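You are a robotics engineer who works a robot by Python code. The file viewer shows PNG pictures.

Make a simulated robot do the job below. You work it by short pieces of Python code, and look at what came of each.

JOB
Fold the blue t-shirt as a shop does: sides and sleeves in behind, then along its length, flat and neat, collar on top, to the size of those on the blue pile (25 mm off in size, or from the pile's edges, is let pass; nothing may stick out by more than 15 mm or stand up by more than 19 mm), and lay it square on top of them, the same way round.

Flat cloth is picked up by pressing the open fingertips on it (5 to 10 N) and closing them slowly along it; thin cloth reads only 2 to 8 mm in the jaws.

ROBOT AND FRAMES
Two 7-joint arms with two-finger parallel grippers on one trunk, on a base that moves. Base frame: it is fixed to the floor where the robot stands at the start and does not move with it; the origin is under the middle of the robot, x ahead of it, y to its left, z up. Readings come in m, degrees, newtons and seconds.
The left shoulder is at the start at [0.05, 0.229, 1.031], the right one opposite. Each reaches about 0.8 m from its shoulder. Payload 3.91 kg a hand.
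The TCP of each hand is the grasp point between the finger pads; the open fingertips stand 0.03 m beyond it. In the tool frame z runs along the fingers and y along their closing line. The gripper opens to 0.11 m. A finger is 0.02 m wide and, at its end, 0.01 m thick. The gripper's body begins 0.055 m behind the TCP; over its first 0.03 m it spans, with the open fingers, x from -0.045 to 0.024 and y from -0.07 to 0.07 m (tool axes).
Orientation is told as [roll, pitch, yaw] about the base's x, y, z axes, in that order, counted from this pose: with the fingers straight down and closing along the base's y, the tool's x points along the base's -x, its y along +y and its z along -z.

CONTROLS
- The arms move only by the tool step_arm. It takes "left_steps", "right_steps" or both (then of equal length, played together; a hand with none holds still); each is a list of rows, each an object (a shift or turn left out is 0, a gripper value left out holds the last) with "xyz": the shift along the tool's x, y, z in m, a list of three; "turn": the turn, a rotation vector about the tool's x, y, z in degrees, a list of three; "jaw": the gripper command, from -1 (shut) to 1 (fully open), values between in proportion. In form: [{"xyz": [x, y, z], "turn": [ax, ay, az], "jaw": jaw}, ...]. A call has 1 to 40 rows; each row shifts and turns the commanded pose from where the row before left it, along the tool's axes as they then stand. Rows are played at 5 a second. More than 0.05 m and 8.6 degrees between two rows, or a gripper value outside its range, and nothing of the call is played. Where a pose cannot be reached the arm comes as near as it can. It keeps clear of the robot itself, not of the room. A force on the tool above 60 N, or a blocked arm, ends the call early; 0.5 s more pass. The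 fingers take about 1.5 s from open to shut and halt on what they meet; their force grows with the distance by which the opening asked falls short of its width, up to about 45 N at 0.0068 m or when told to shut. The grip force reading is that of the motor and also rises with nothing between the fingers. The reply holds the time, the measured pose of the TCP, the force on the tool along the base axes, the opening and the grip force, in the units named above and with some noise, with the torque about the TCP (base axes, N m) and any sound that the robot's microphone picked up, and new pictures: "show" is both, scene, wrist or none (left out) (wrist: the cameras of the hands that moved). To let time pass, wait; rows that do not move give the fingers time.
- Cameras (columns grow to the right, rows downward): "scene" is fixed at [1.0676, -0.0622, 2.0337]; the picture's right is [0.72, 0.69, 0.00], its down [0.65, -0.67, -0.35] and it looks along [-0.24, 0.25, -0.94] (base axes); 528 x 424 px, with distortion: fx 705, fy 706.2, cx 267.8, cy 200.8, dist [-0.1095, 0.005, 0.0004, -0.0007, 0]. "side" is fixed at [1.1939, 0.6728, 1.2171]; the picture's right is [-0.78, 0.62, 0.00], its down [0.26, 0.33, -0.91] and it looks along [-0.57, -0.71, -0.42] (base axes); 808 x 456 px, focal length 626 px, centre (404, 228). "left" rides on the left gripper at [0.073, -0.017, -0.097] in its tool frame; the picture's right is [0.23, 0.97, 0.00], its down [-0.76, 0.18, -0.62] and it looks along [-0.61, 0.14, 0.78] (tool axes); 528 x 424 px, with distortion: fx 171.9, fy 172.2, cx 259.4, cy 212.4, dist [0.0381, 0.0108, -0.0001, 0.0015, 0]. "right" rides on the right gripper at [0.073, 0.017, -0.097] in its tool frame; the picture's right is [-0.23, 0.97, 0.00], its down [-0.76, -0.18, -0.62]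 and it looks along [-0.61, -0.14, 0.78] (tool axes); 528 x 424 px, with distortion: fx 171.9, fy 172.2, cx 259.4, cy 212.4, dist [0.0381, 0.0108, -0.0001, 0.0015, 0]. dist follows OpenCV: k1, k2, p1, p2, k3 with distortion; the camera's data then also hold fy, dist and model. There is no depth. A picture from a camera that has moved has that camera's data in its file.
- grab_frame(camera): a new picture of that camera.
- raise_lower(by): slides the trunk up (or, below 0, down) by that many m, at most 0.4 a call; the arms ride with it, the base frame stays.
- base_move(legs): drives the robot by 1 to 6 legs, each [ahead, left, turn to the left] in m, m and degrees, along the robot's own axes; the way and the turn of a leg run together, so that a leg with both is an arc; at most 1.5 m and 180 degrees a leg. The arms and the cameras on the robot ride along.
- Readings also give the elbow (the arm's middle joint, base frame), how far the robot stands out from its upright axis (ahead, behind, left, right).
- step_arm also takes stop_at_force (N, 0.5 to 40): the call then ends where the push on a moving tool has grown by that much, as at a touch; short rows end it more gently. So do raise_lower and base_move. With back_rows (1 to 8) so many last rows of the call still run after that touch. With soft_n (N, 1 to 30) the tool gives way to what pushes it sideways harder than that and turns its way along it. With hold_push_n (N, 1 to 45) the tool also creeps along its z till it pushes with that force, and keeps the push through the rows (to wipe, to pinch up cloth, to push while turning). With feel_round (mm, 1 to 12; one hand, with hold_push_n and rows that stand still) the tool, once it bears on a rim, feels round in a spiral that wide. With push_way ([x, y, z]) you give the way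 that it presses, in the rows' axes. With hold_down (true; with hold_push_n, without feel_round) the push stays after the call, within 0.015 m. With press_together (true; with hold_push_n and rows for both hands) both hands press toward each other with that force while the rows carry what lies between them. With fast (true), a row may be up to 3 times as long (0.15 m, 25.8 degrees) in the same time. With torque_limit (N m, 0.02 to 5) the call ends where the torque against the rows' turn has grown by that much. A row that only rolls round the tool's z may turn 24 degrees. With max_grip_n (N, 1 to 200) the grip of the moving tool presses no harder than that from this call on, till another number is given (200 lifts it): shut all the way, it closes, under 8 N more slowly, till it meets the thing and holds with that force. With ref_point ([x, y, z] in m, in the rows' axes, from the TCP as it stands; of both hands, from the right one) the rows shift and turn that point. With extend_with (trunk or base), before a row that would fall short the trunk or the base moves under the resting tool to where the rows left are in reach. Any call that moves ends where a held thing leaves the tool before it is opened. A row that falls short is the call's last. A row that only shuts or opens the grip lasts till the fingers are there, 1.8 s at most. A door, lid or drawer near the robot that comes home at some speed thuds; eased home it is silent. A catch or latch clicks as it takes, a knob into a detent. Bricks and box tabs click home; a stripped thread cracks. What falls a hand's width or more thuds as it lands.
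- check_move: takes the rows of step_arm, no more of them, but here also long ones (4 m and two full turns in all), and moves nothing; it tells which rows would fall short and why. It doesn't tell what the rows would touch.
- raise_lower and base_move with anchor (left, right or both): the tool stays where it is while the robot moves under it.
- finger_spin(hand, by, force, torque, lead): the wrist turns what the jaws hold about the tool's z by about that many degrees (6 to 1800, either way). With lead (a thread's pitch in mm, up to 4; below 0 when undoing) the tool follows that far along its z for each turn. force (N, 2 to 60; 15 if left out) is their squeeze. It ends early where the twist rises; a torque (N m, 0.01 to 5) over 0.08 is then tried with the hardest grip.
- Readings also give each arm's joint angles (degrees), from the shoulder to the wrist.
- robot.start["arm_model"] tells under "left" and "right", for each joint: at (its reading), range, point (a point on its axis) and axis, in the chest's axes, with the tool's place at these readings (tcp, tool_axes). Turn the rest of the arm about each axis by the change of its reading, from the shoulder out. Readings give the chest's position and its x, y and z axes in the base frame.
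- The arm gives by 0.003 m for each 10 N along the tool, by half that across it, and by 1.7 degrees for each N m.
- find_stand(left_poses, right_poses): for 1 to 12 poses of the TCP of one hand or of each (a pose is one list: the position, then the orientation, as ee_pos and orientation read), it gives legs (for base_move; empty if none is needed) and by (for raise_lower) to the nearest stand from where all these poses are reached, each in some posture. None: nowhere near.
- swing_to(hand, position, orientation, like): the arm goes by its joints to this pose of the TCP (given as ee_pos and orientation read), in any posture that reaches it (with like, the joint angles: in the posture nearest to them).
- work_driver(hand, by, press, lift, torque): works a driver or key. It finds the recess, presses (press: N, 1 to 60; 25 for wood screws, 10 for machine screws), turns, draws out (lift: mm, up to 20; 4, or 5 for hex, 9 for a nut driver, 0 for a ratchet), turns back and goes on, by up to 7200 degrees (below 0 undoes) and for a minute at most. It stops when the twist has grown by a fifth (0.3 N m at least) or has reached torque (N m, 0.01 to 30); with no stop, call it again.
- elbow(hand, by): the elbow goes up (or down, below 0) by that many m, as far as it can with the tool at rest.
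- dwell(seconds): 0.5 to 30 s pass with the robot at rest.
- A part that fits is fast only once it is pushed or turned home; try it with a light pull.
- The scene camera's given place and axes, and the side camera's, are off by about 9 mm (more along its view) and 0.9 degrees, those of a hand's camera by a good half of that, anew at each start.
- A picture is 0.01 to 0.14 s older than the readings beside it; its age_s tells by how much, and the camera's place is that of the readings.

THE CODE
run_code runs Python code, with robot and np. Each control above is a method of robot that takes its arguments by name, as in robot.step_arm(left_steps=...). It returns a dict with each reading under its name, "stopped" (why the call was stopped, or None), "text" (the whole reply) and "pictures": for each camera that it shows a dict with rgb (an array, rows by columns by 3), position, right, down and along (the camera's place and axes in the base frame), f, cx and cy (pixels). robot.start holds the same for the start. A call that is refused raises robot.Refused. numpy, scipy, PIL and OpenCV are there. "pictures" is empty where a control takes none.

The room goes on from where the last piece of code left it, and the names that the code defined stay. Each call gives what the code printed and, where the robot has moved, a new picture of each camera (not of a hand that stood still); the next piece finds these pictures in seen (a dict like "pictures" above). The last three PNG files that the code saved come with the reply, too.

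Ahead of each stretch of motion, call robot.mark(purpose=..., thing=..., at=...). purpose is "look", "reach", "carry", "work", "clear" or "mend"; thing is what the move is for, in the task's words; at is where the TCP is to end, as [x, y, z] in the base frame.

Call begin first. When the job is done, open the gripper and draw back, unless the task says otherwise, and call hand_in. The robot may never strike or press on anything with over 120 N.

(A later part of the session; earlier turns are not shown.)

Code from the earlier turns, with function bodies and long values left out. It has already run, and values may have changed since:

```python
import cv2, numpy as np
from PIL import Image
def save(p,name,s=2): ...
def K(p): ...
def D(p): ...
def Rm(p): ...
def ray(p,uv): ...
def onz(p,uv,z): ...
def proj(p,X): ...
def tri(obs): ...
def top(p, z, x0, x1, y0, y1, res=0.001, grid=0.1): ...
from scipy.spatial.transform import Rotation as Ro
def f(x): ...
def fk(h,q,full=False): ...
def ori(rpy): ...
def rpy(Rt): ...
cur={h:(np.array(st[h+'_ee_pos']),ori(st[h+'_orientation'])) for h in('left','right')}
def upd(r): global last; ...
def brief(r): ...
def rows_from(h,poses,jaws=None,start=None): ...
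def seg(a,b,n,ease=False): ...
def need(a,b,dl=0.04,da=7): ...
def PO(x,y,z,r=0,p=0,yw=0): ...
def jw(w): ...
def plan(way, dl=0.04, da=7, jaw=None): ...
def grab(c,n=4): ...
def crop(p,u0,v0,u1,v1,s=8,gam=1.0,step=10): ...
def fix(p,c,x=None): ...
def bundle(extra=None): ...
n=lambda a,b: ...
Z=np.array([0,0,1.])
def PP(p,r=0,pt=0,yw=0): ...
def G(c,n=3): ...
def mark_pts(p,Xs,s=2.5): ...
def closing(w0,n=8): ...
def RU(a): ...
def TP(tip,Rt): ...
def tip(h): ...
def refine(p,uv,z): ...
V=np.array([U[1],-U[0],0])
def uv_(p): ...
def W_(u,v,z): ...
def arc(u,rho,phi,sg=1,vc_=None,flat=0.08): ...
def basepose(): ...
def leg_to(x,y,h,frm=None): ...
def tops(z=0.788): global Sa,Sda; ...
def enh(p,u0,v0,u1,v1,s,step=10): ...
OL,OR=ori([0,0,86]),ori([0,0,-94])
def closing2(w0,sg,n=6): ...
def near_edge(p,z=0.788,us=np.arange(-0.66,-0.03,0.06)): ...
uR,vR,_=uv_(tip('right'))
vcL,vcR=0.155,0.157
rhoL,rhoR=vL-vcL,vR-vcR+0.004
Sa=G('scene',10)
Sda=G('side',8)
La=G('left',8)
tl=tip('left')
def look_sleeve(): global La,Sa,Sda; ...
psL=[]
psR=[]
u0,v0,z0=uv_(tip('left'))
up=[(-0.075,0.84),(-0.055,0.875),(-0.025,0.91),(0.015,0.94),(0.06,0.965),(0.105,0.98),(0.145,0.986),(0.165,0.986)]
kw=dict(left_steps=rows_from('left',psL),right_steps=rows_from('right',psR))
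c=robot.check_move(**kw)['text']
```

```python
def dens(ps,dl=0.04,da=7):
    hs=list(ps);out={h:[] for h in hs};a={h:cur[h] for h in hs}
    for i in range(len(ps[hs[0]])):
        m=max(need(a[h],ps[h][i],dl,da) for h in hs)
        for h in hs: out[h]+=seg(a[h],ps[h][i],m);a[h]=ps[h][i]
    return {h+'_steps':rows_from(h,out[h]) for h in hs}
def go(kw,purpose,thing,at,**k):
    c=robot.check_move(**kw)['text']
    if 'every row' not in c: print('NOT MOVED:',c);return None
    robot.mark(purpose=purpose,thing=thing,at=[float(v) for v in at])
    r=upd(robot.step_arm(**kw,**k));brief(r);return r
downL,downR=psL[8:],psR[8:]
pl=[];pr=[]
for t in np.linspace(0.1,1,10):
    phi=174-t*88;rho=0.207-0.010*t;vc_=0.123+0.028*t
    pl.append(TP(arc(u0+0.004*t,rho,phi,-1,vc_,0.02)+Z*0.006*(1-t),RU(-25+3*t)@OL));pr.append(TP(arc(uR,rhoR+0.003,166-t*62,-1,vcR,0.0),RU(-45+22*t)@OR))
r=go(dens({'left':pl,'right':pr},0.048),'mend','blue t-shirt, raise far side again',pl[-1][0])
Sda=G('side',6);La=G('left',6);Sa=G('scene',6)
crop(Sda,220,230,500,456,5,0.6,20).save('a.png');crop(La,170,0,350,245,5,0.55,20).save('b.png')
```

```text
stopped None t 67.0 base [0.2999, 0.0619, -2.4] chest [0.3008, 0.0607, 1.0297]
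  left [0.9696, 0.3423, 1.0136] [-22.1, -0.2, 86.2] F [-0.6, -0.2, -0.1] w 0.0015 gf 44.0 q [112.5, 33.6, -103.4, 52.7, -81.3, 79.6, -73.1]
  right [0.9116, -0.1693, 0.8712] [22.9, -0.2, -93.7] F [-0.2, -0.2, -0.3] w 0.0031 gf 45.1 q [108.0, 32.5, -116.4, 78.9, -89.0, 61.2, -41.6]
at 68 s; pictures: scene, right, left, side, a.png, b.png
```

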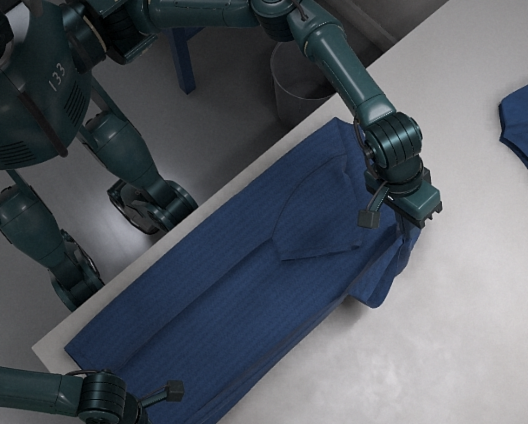

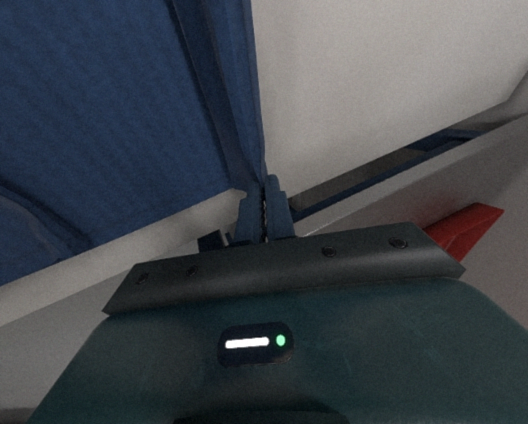

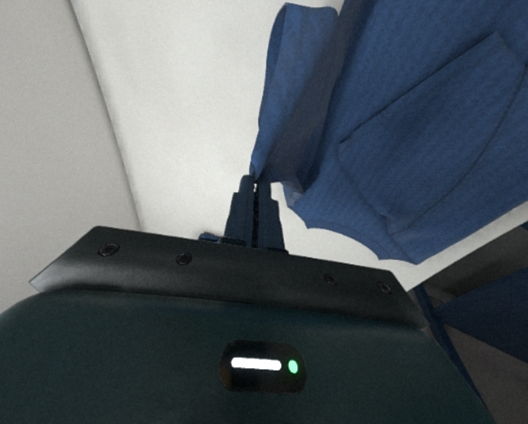

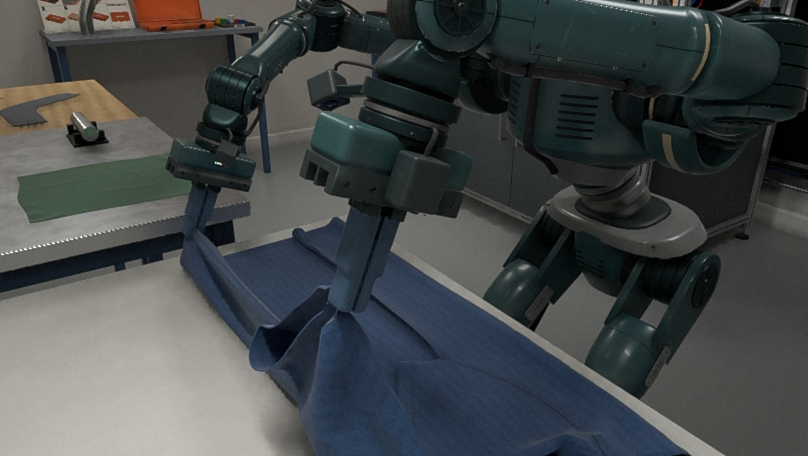

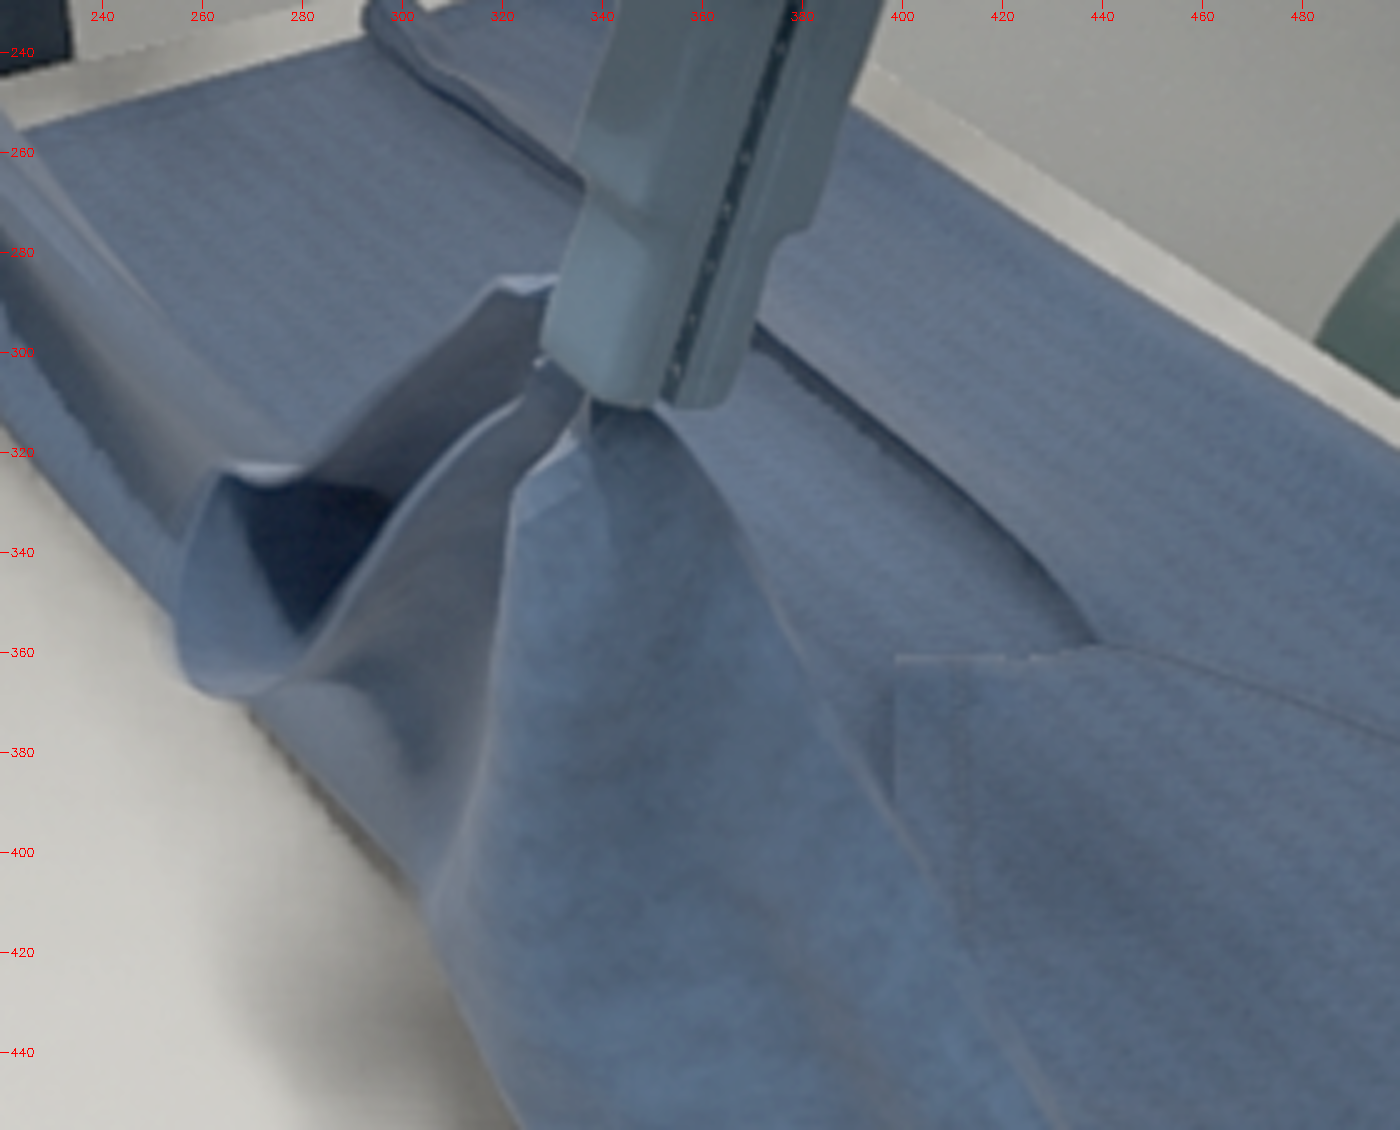

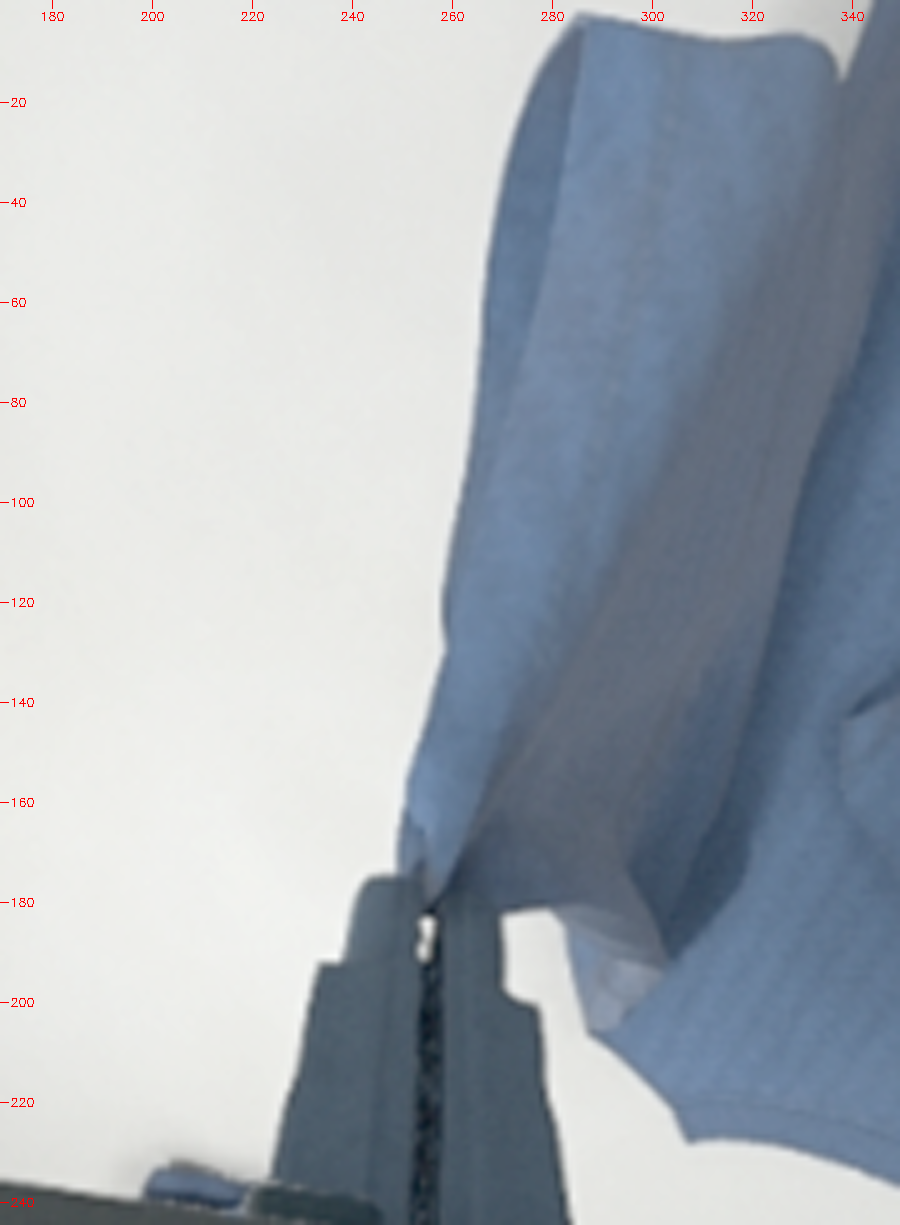

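```python
r=go(dens({'left':downL,'right':downR},0.048),'work','blue t-shirt, fold far side',downL[-1][0]);look_sleeve()
```

```text
stopped None t 70.7 base [0.3, 0.0619, -2.4] chest [0.3011, 0.0607, 1.0293]
  left [0.7655, 0.3586, 0.8385] [-41.8, 0.3, 86.0] F [0.2, -0.1, 0.2] w 0.0015 gf 44.6 q [104.8, 80.5, -116.7, 130.0, -133.2, 54.4, -26.6]
  right [0.8585, -0.1663, 0.8258] [44.8, 0.1, -94.3] F [-0.3, -0.1, -0.3] w 0.0031 gf 44.6 q [106.5, 42.8, -124.2, 108.4, -136.2, 53.5, 0.5]
at 71 s; pictures: scene, right, left, side, a.png, b.png, c.png
```

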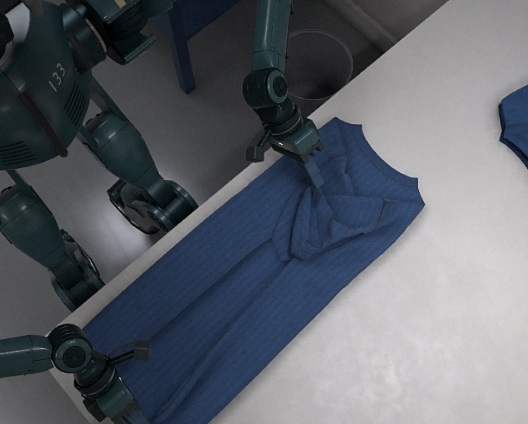

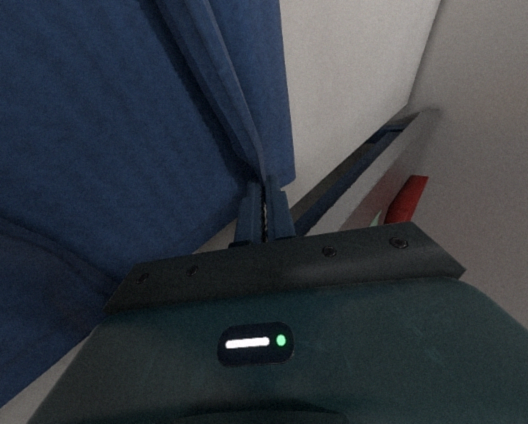

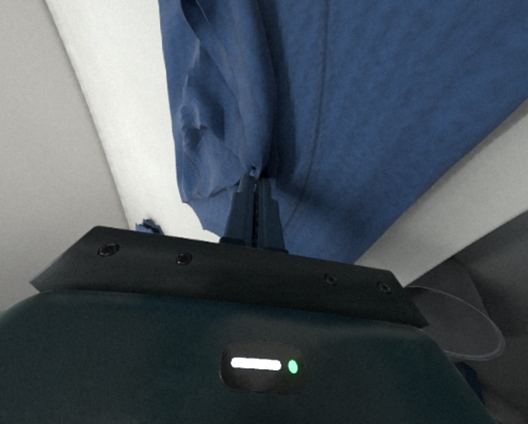

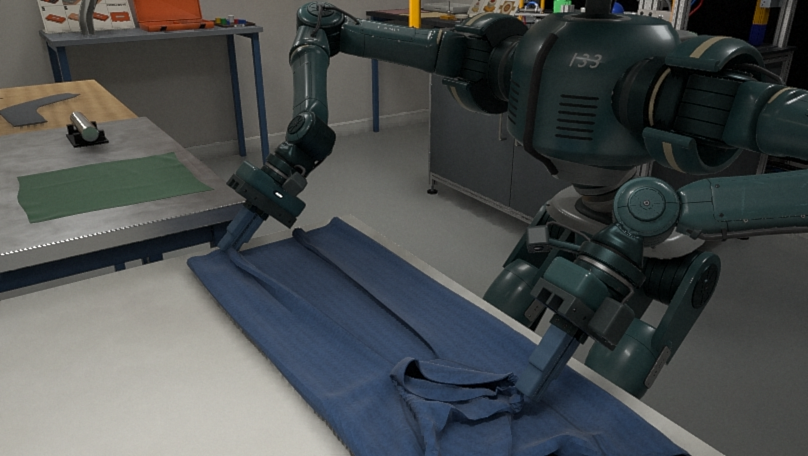

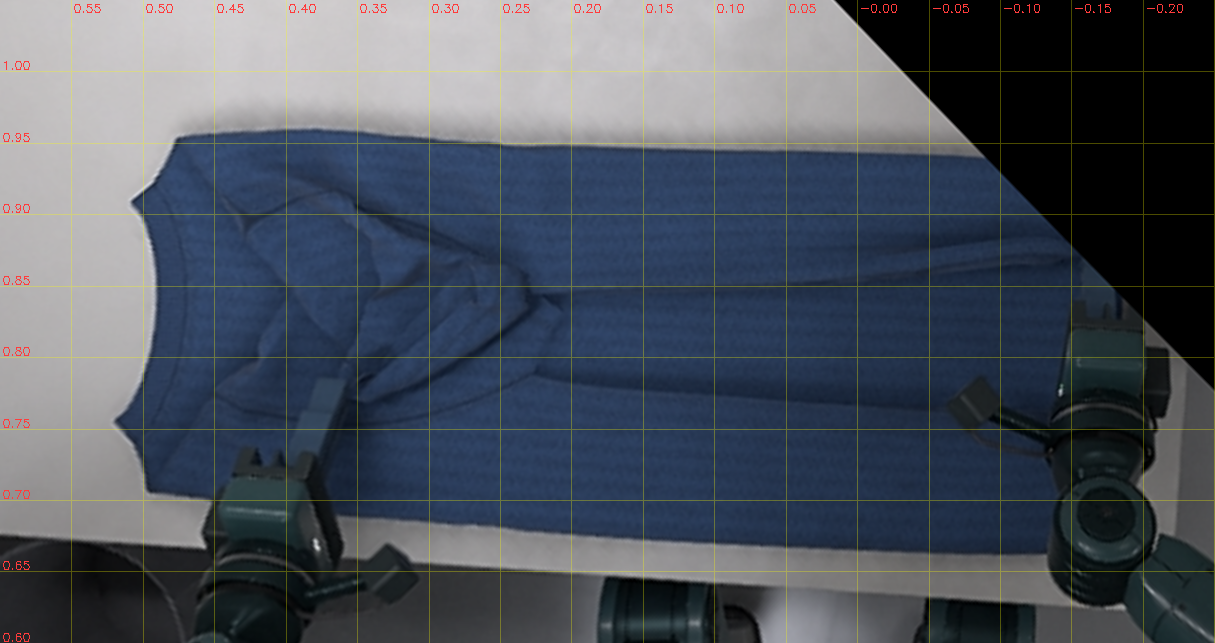

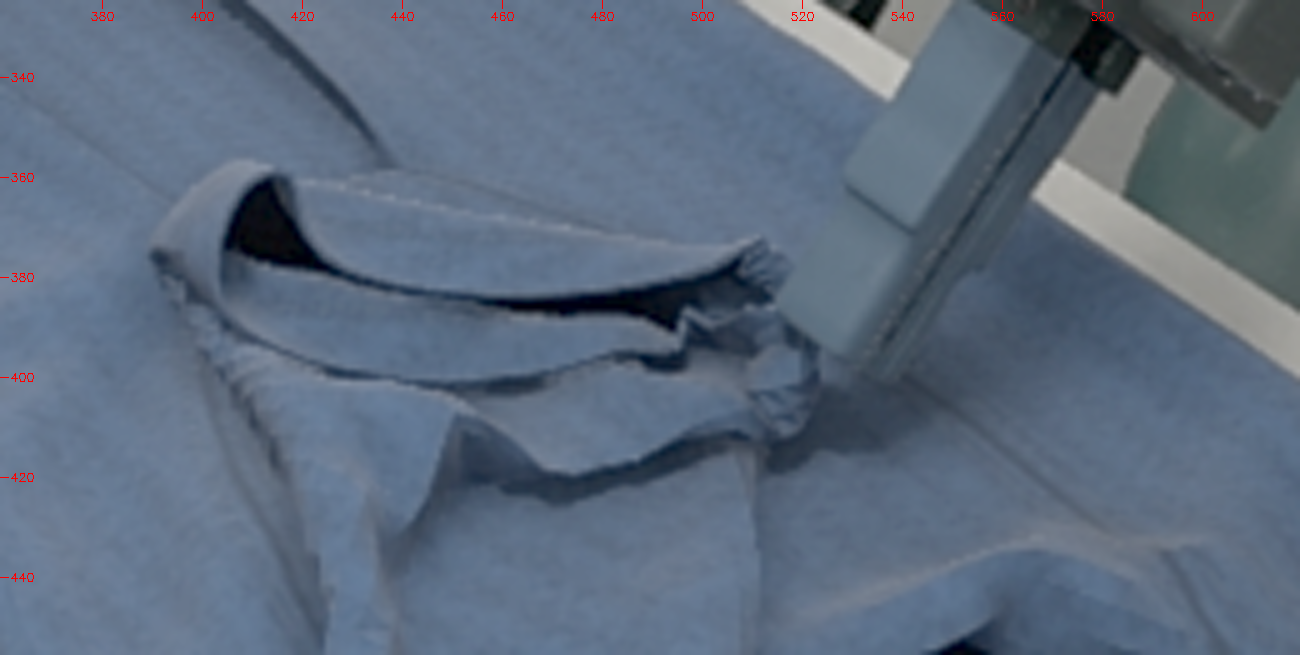

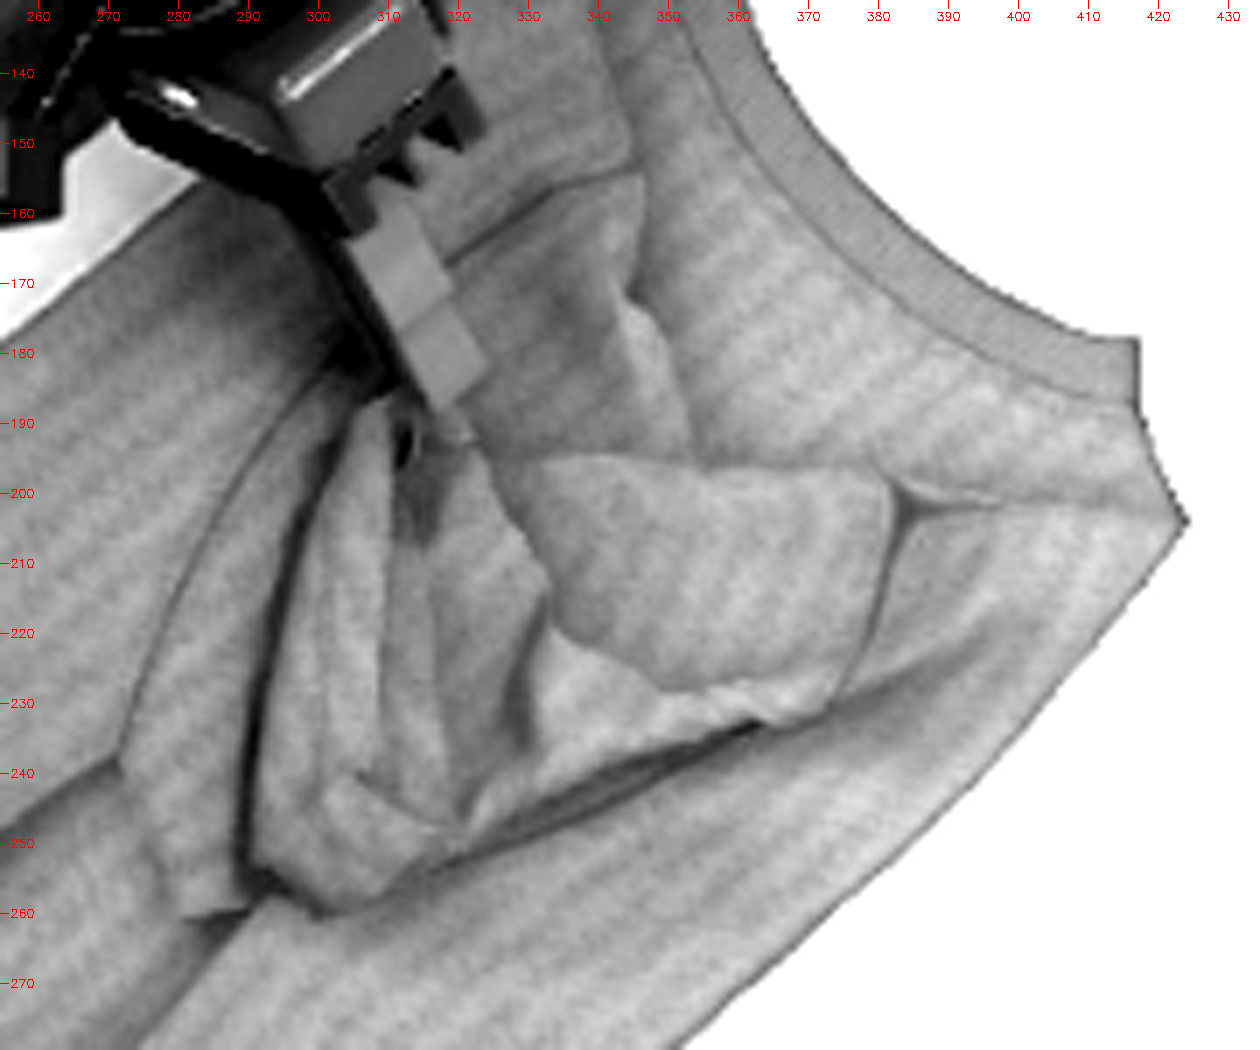

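```python
tl,tr=tip('left'),tip('right');Ql,Qr=cur['left'][1],cur['right'][1]
offs=[(0,0.001),(0,0.003),(0.002,0.005),(0.012,0.006),(0.028,0.012),(0.04,0.028),(0.045,0.05)]
J=[jw(w) for w in (0.012,0.02,0.024,0.024,0.024,0.02,0.016)]
psL=[TP(tl-V*a*0.7+Z*b,RU(6*max(0,i-3))@Ql) for i,(a,b) in enumerate(offs)];psR=[TP(tr-V*a+Z*b,RU(6*max(0,i-3))@Qr) for i,(a,b) in enumerate(offs)]
r=go(dict(left_steps=rows_from('left',psL,J),right_steps=rows_from('right',psR,J)),'clear','blue t-shirt, far side',psL[-1][0]);look_sleeve()
```

```text
stopped None t 73.0 base [0.3, 0.0619, -2.4] chest [0.3011, 0.0608, 1.0312]
  left [0.7425, 0.3603, 0.8944] [-24.0, 0.3, 85.9] F [-0.3, -0.2, -0.1] w 0.0162 gf 0.0 q [115.3, 76.9, -110.3, 125.0, -100.2, 73.6, -42.1]
  right [0.8212, -0.1641, 0.8819] [27.2, 0.2, -94.4] F [-0.2, -0.2, -0.4] w 0.0161 gf 0.0 q [118.0, 43.3, -122.3, 107.4, -100.1, 60.4, -21.3]
at 73 s; pictures: scene, right, left, side, a.png, b.png, c.png
```

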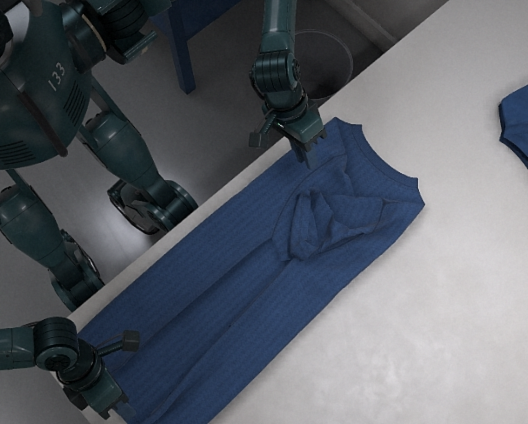

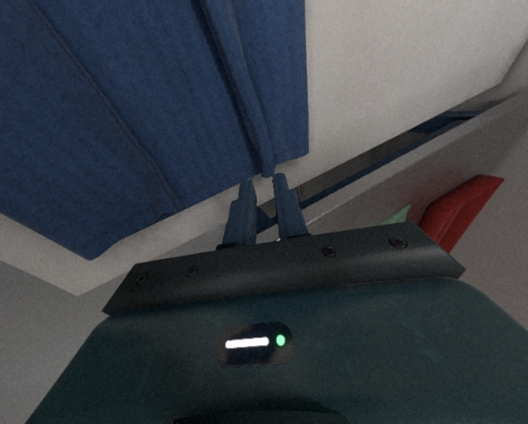

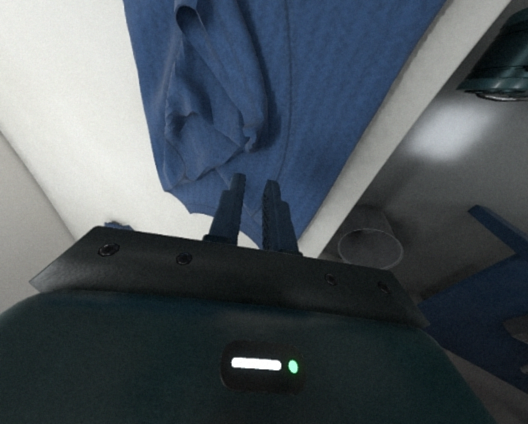

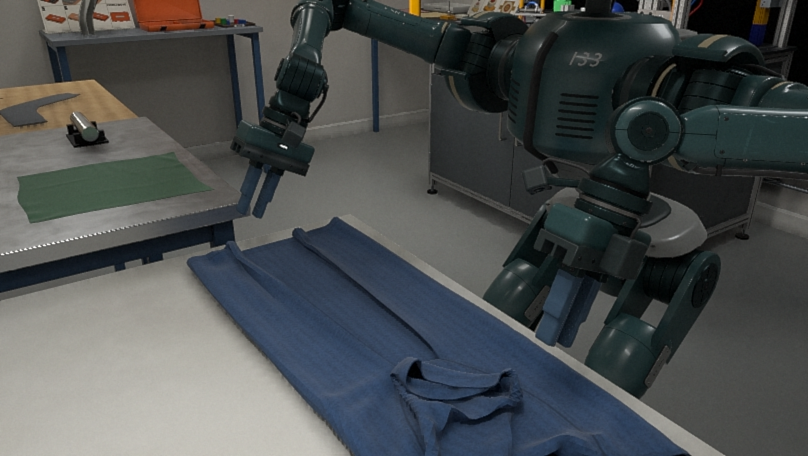

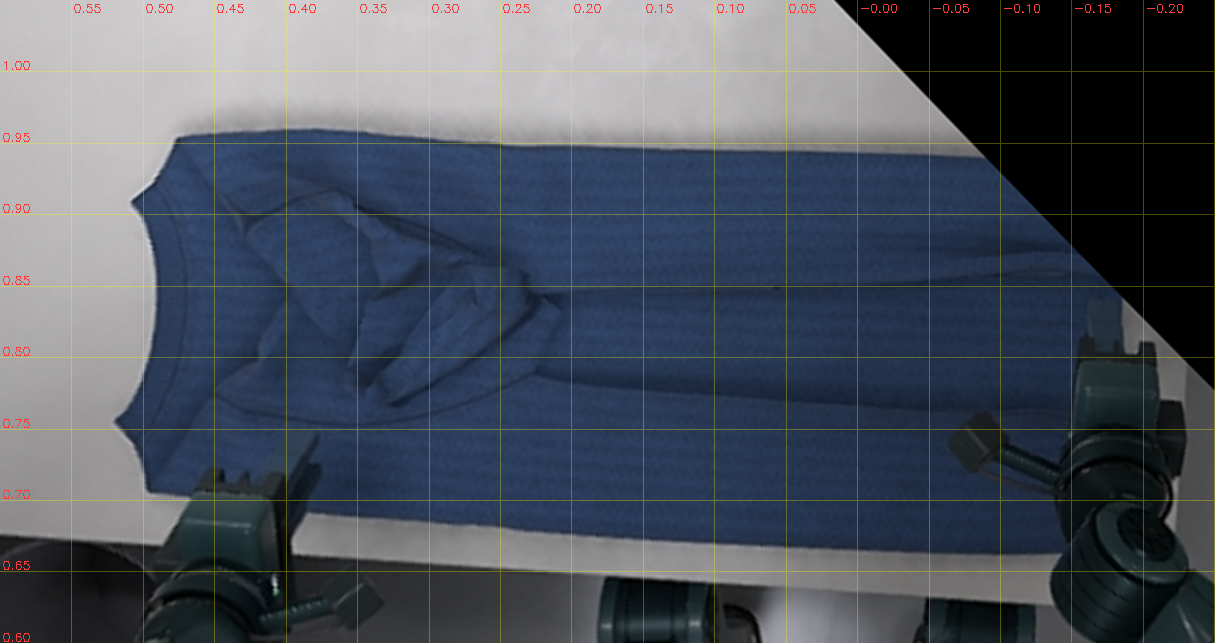

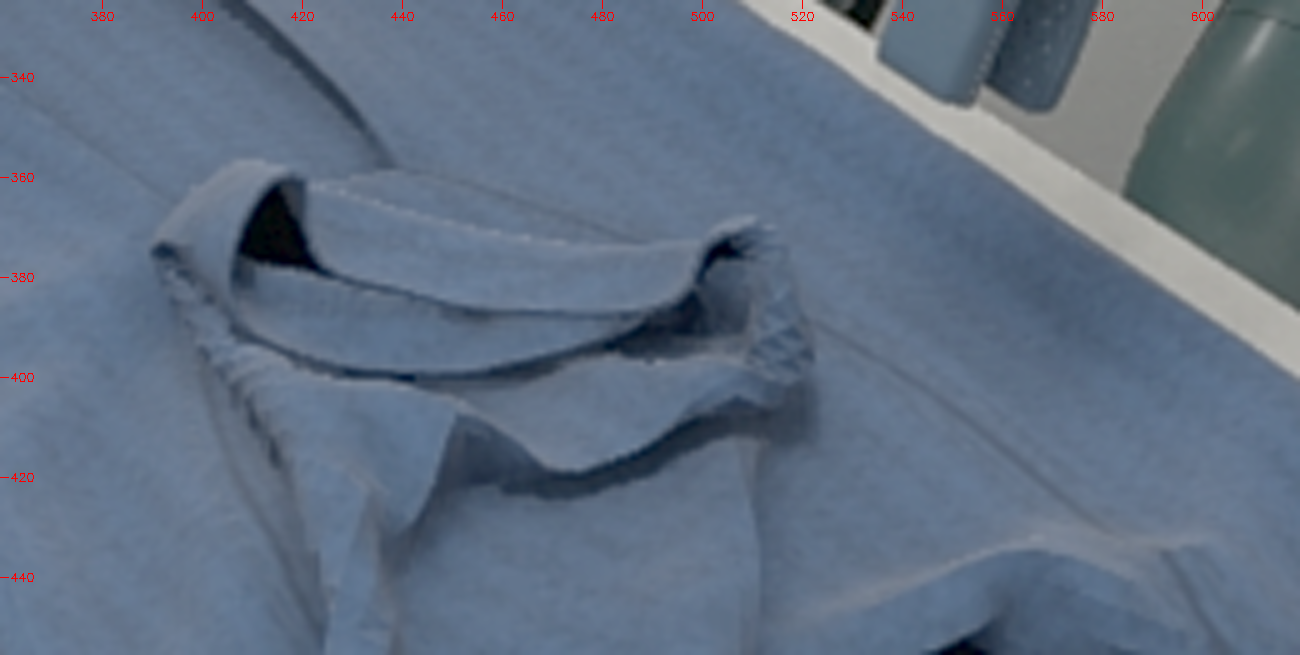

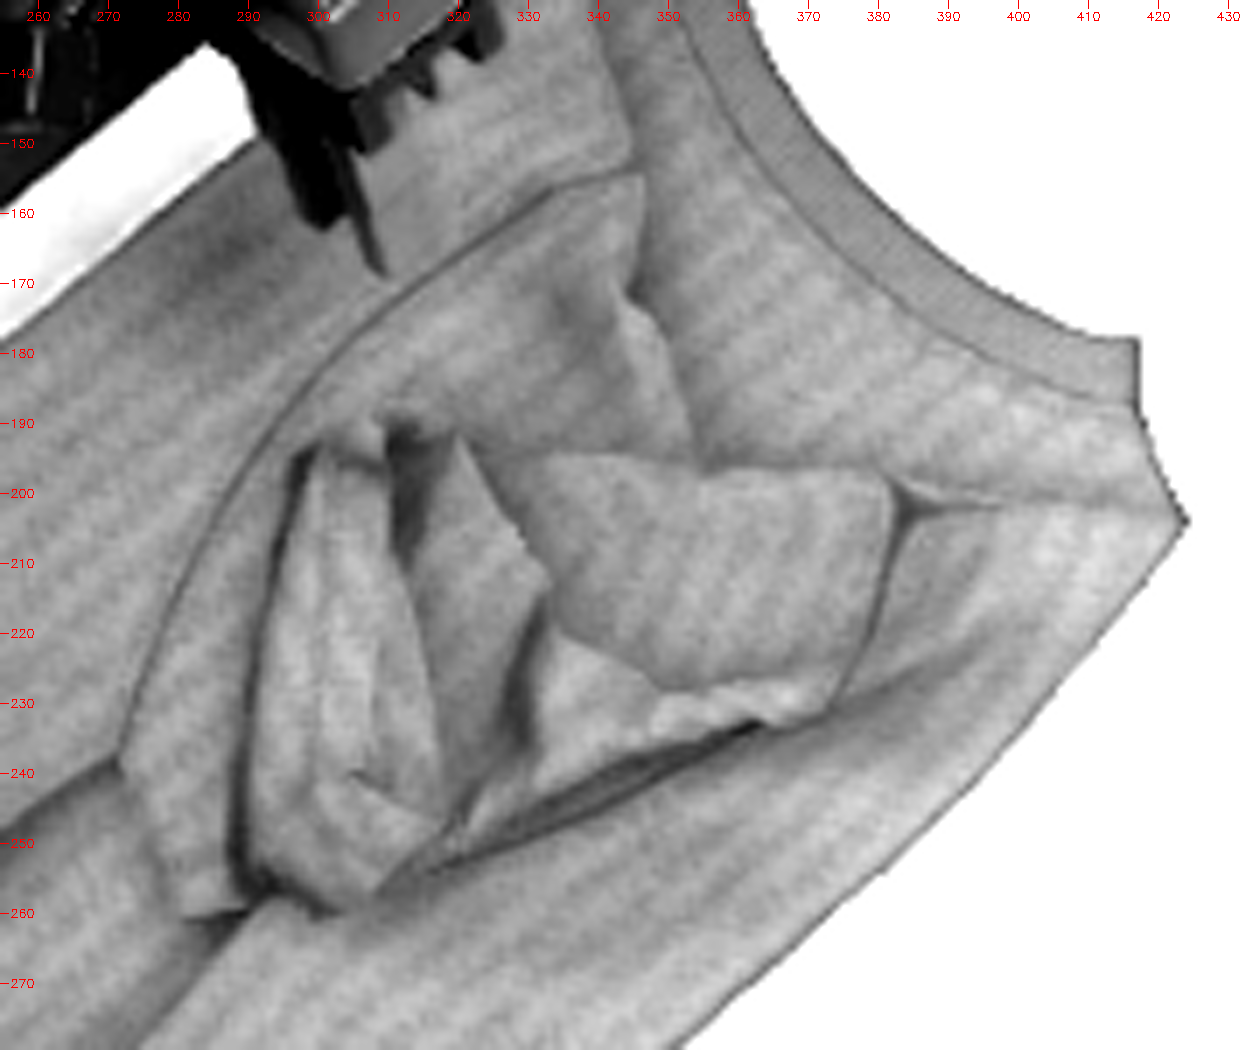

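```python
La=G('left',10);Ra=G('right',8)
crop(La,140,0,300,215,6,0.6,10).save('a.png');crop(Ra,60,0,330,280,4,0.5,20).save('b.png')
for n_,o in {'lowcorner':[(Sa,(305,240)),(Sda,(418,361))],'pit':[(Sa,(300,260)),(Sda,(390,374))],'ridge':[(Sa,(333,214)),(Sda,(474,419))],'ridge2':[(Sa,(333,217)),(Sda,(451,408))],'tipA':[(Sa,(320,192)),(Sda,(518,401))],'tipB':[(Sa,(309,190)),(Sda,(510,369))]}.items(): print(n_,*tri(o))
```

```text
lowcorner [0.84509425 0.25670664 0.82517515] [0.0007, 0.0007]
pit [0.86038606 0.22897488 0.7995106 ] [0.0015, 0.0015]
ridge [0.84244056 0.3373088  0.80086415] [0.001, 0.001]
ridge2 [0.85432492 0.32497459 0.81500906] [0.0051, 0.0051]
tipA [0.79639157 0.35112649 0.8079607 ] [0.0016, 0.0016]
tipB [0.78586394 0.33100661 0.83092791] [0.0004, 0.0004]
at 73 s; pictures: a.png, b.png
```

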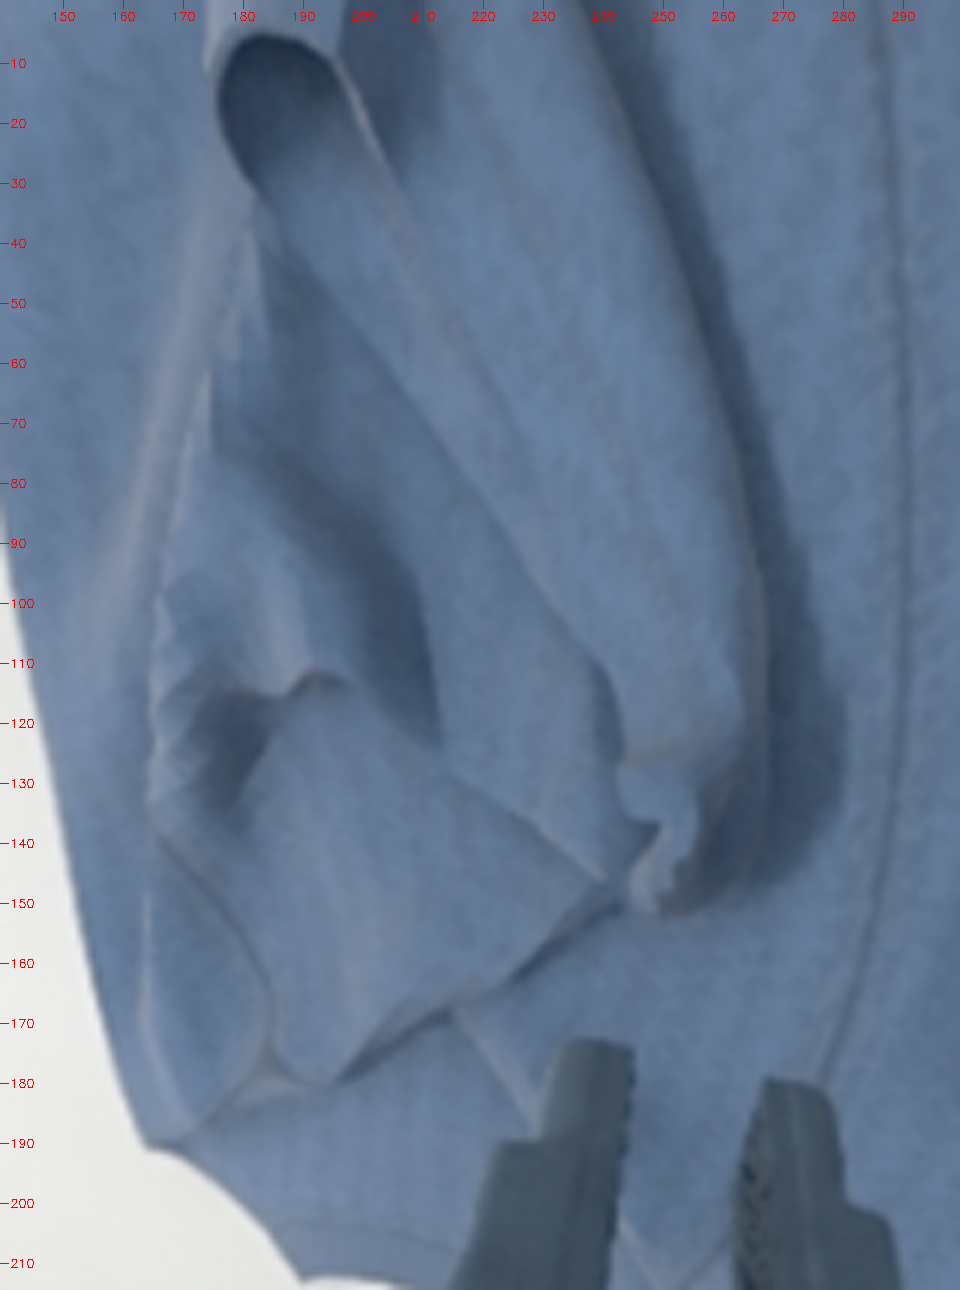

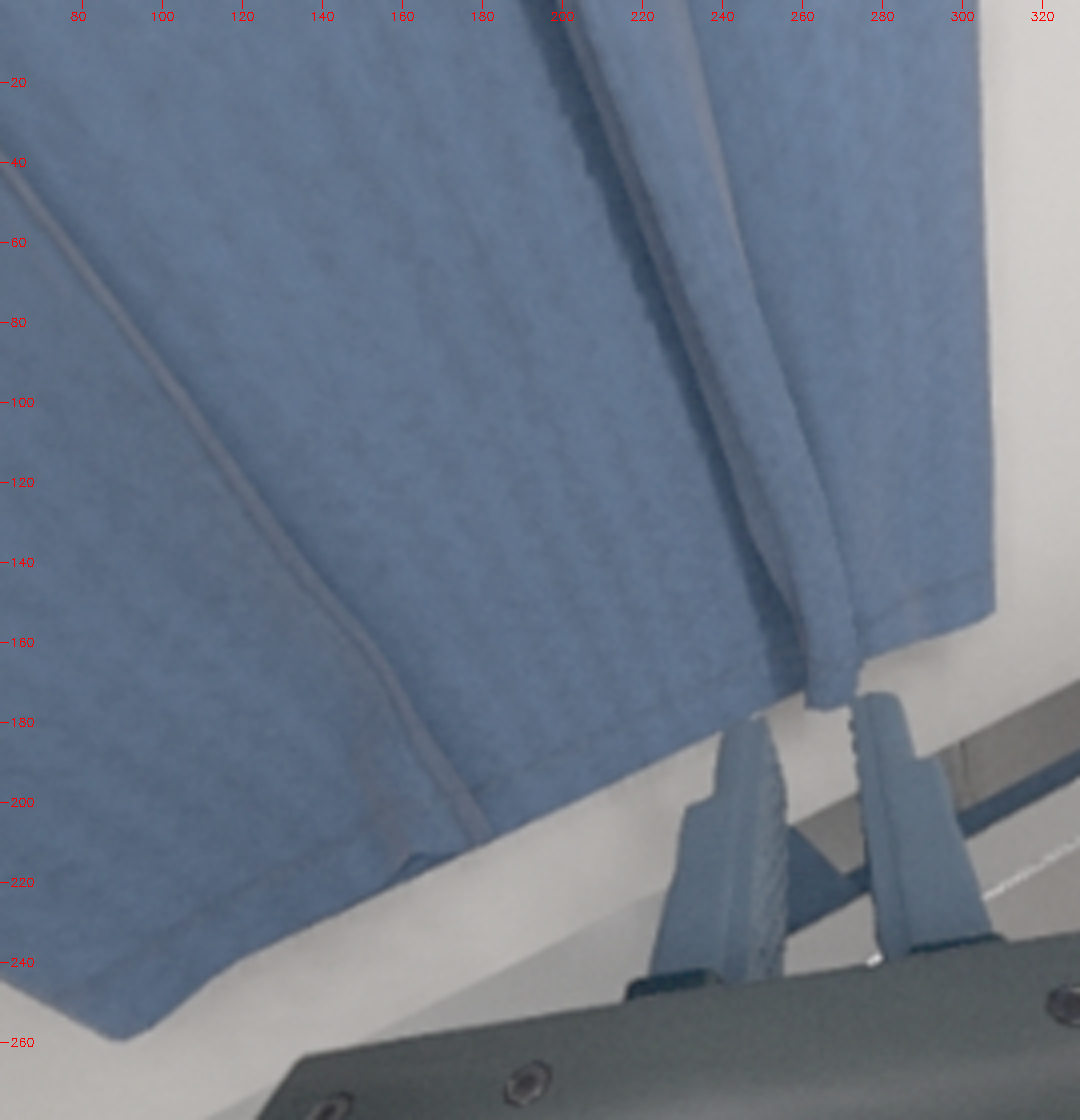

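```python
for uv in [(232,10),(250,85),(273,150),(274,175),(261,176)]: print(uv,uv_(onz(Ra,uv,0.80)))
for uv in [(363,233),(340,242),(320,251),(300,260)]: print(uv,uv_(onz(Sa,uv,0.80)))
O0=ori([0,0,-4])
Ql=RU(-15)@Ro.from_euler('z',-12,degrees=True).as_matrix()@O0;Qr=RU(-15)@OR
sL=W_(-0.198,0.112,0.7995);sR=W_(-0.655,0.122,0.799)
print(sL,sR)
mid=cur['left'][0]+np.array([0.09,-0.02,0.01])
pl=[TP(sL+Z*0.05,Ql),TP(sL+Z*0.02,Ql),TP(sL+Z*0.006,Ql),TP(sL,Ql)];pr=[TP(sR+Z*0.045,Qr),TP(sR+Z*0.02,Qr),TP(sR+Z*0.006,Qr),TP(sR,Qr)]
kw=dens({'left':pl,'right':pr},0.03,8.3)
kw['left_steps'][0]['jaw']=jw(0.045);kw['right_steps'][0]['jaw']=jw(0.004)
r=go(kw,'mend','blue t-shirt, far sleeve and hem roll',pl[-1][0])
def looks():
    global Sa,Sda,La,Ra
    Sa=G('scene',6);Sda=G('side',6);La=G('left',6);Ra=G('right',6)
    Image.fromarray(top(Sa,0.788,0.6,1.05,-0.25,0.6,0.0007,0.05)).save('a.png');crop(Sda,170,205,640,456,3,0.6,50).save('b.png')
    Image.fromarray(np.hstack([np.array(crop(La,120,0,400,250,3,0.55,20)),np.array(crop(Ra,160,0,360,250,3,0.5,20))])).save('c.png')
looks()
```

```text
(232, 10) [-0.5753  0.0877  0.8   ]
(250, 85) [-0.6174  0.0894  0.8   ]
(273, 150) [-0.6796  0.1002  0.8   ]
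(274, 175) [-0.7092  0.0952  0.8   ]
(261, 176) [-0.7029  0.0782  0.8   ]
(363, 233) [-0.166   0.0923  0.8   ]
(340, 242) [-0.2095  0.0761  0.8   ]
(320, 251) [-0.2486  0.0638  0.8   ]
(300, 260) [-0.2872  0.0517  0.8   ]
[0.92548716 0.3143686  0.7995    ] [ 0.90358409 -0.14221574  0.799     ]
stopped None t 76.8 base [0.3, 0.0619, -2.4] chest [0.3013, 0.0607, 1.03]
  left [0.9175, 0.3154, 0.8274] [3.3, -14.6, -16.4] F [-0.1, -0.2, 0.2] w 0.0454 gf 0.1 q [101.0, 40.4, -112.4, 74.6, -85.8, 65.1, -159.8]
  right [0.8961, -0.1418, 0.8276] [14.8, 0.0, -93.8] F [0.0, 0.2, -0.1] w 0.0032 gf 0.1 q [104.9, 27.3, -118.9, 75.4, -82.2, 62.4, -42.3]
at 77 s; pictures: scene, right, left, side, a.png, b.png, c.png
```

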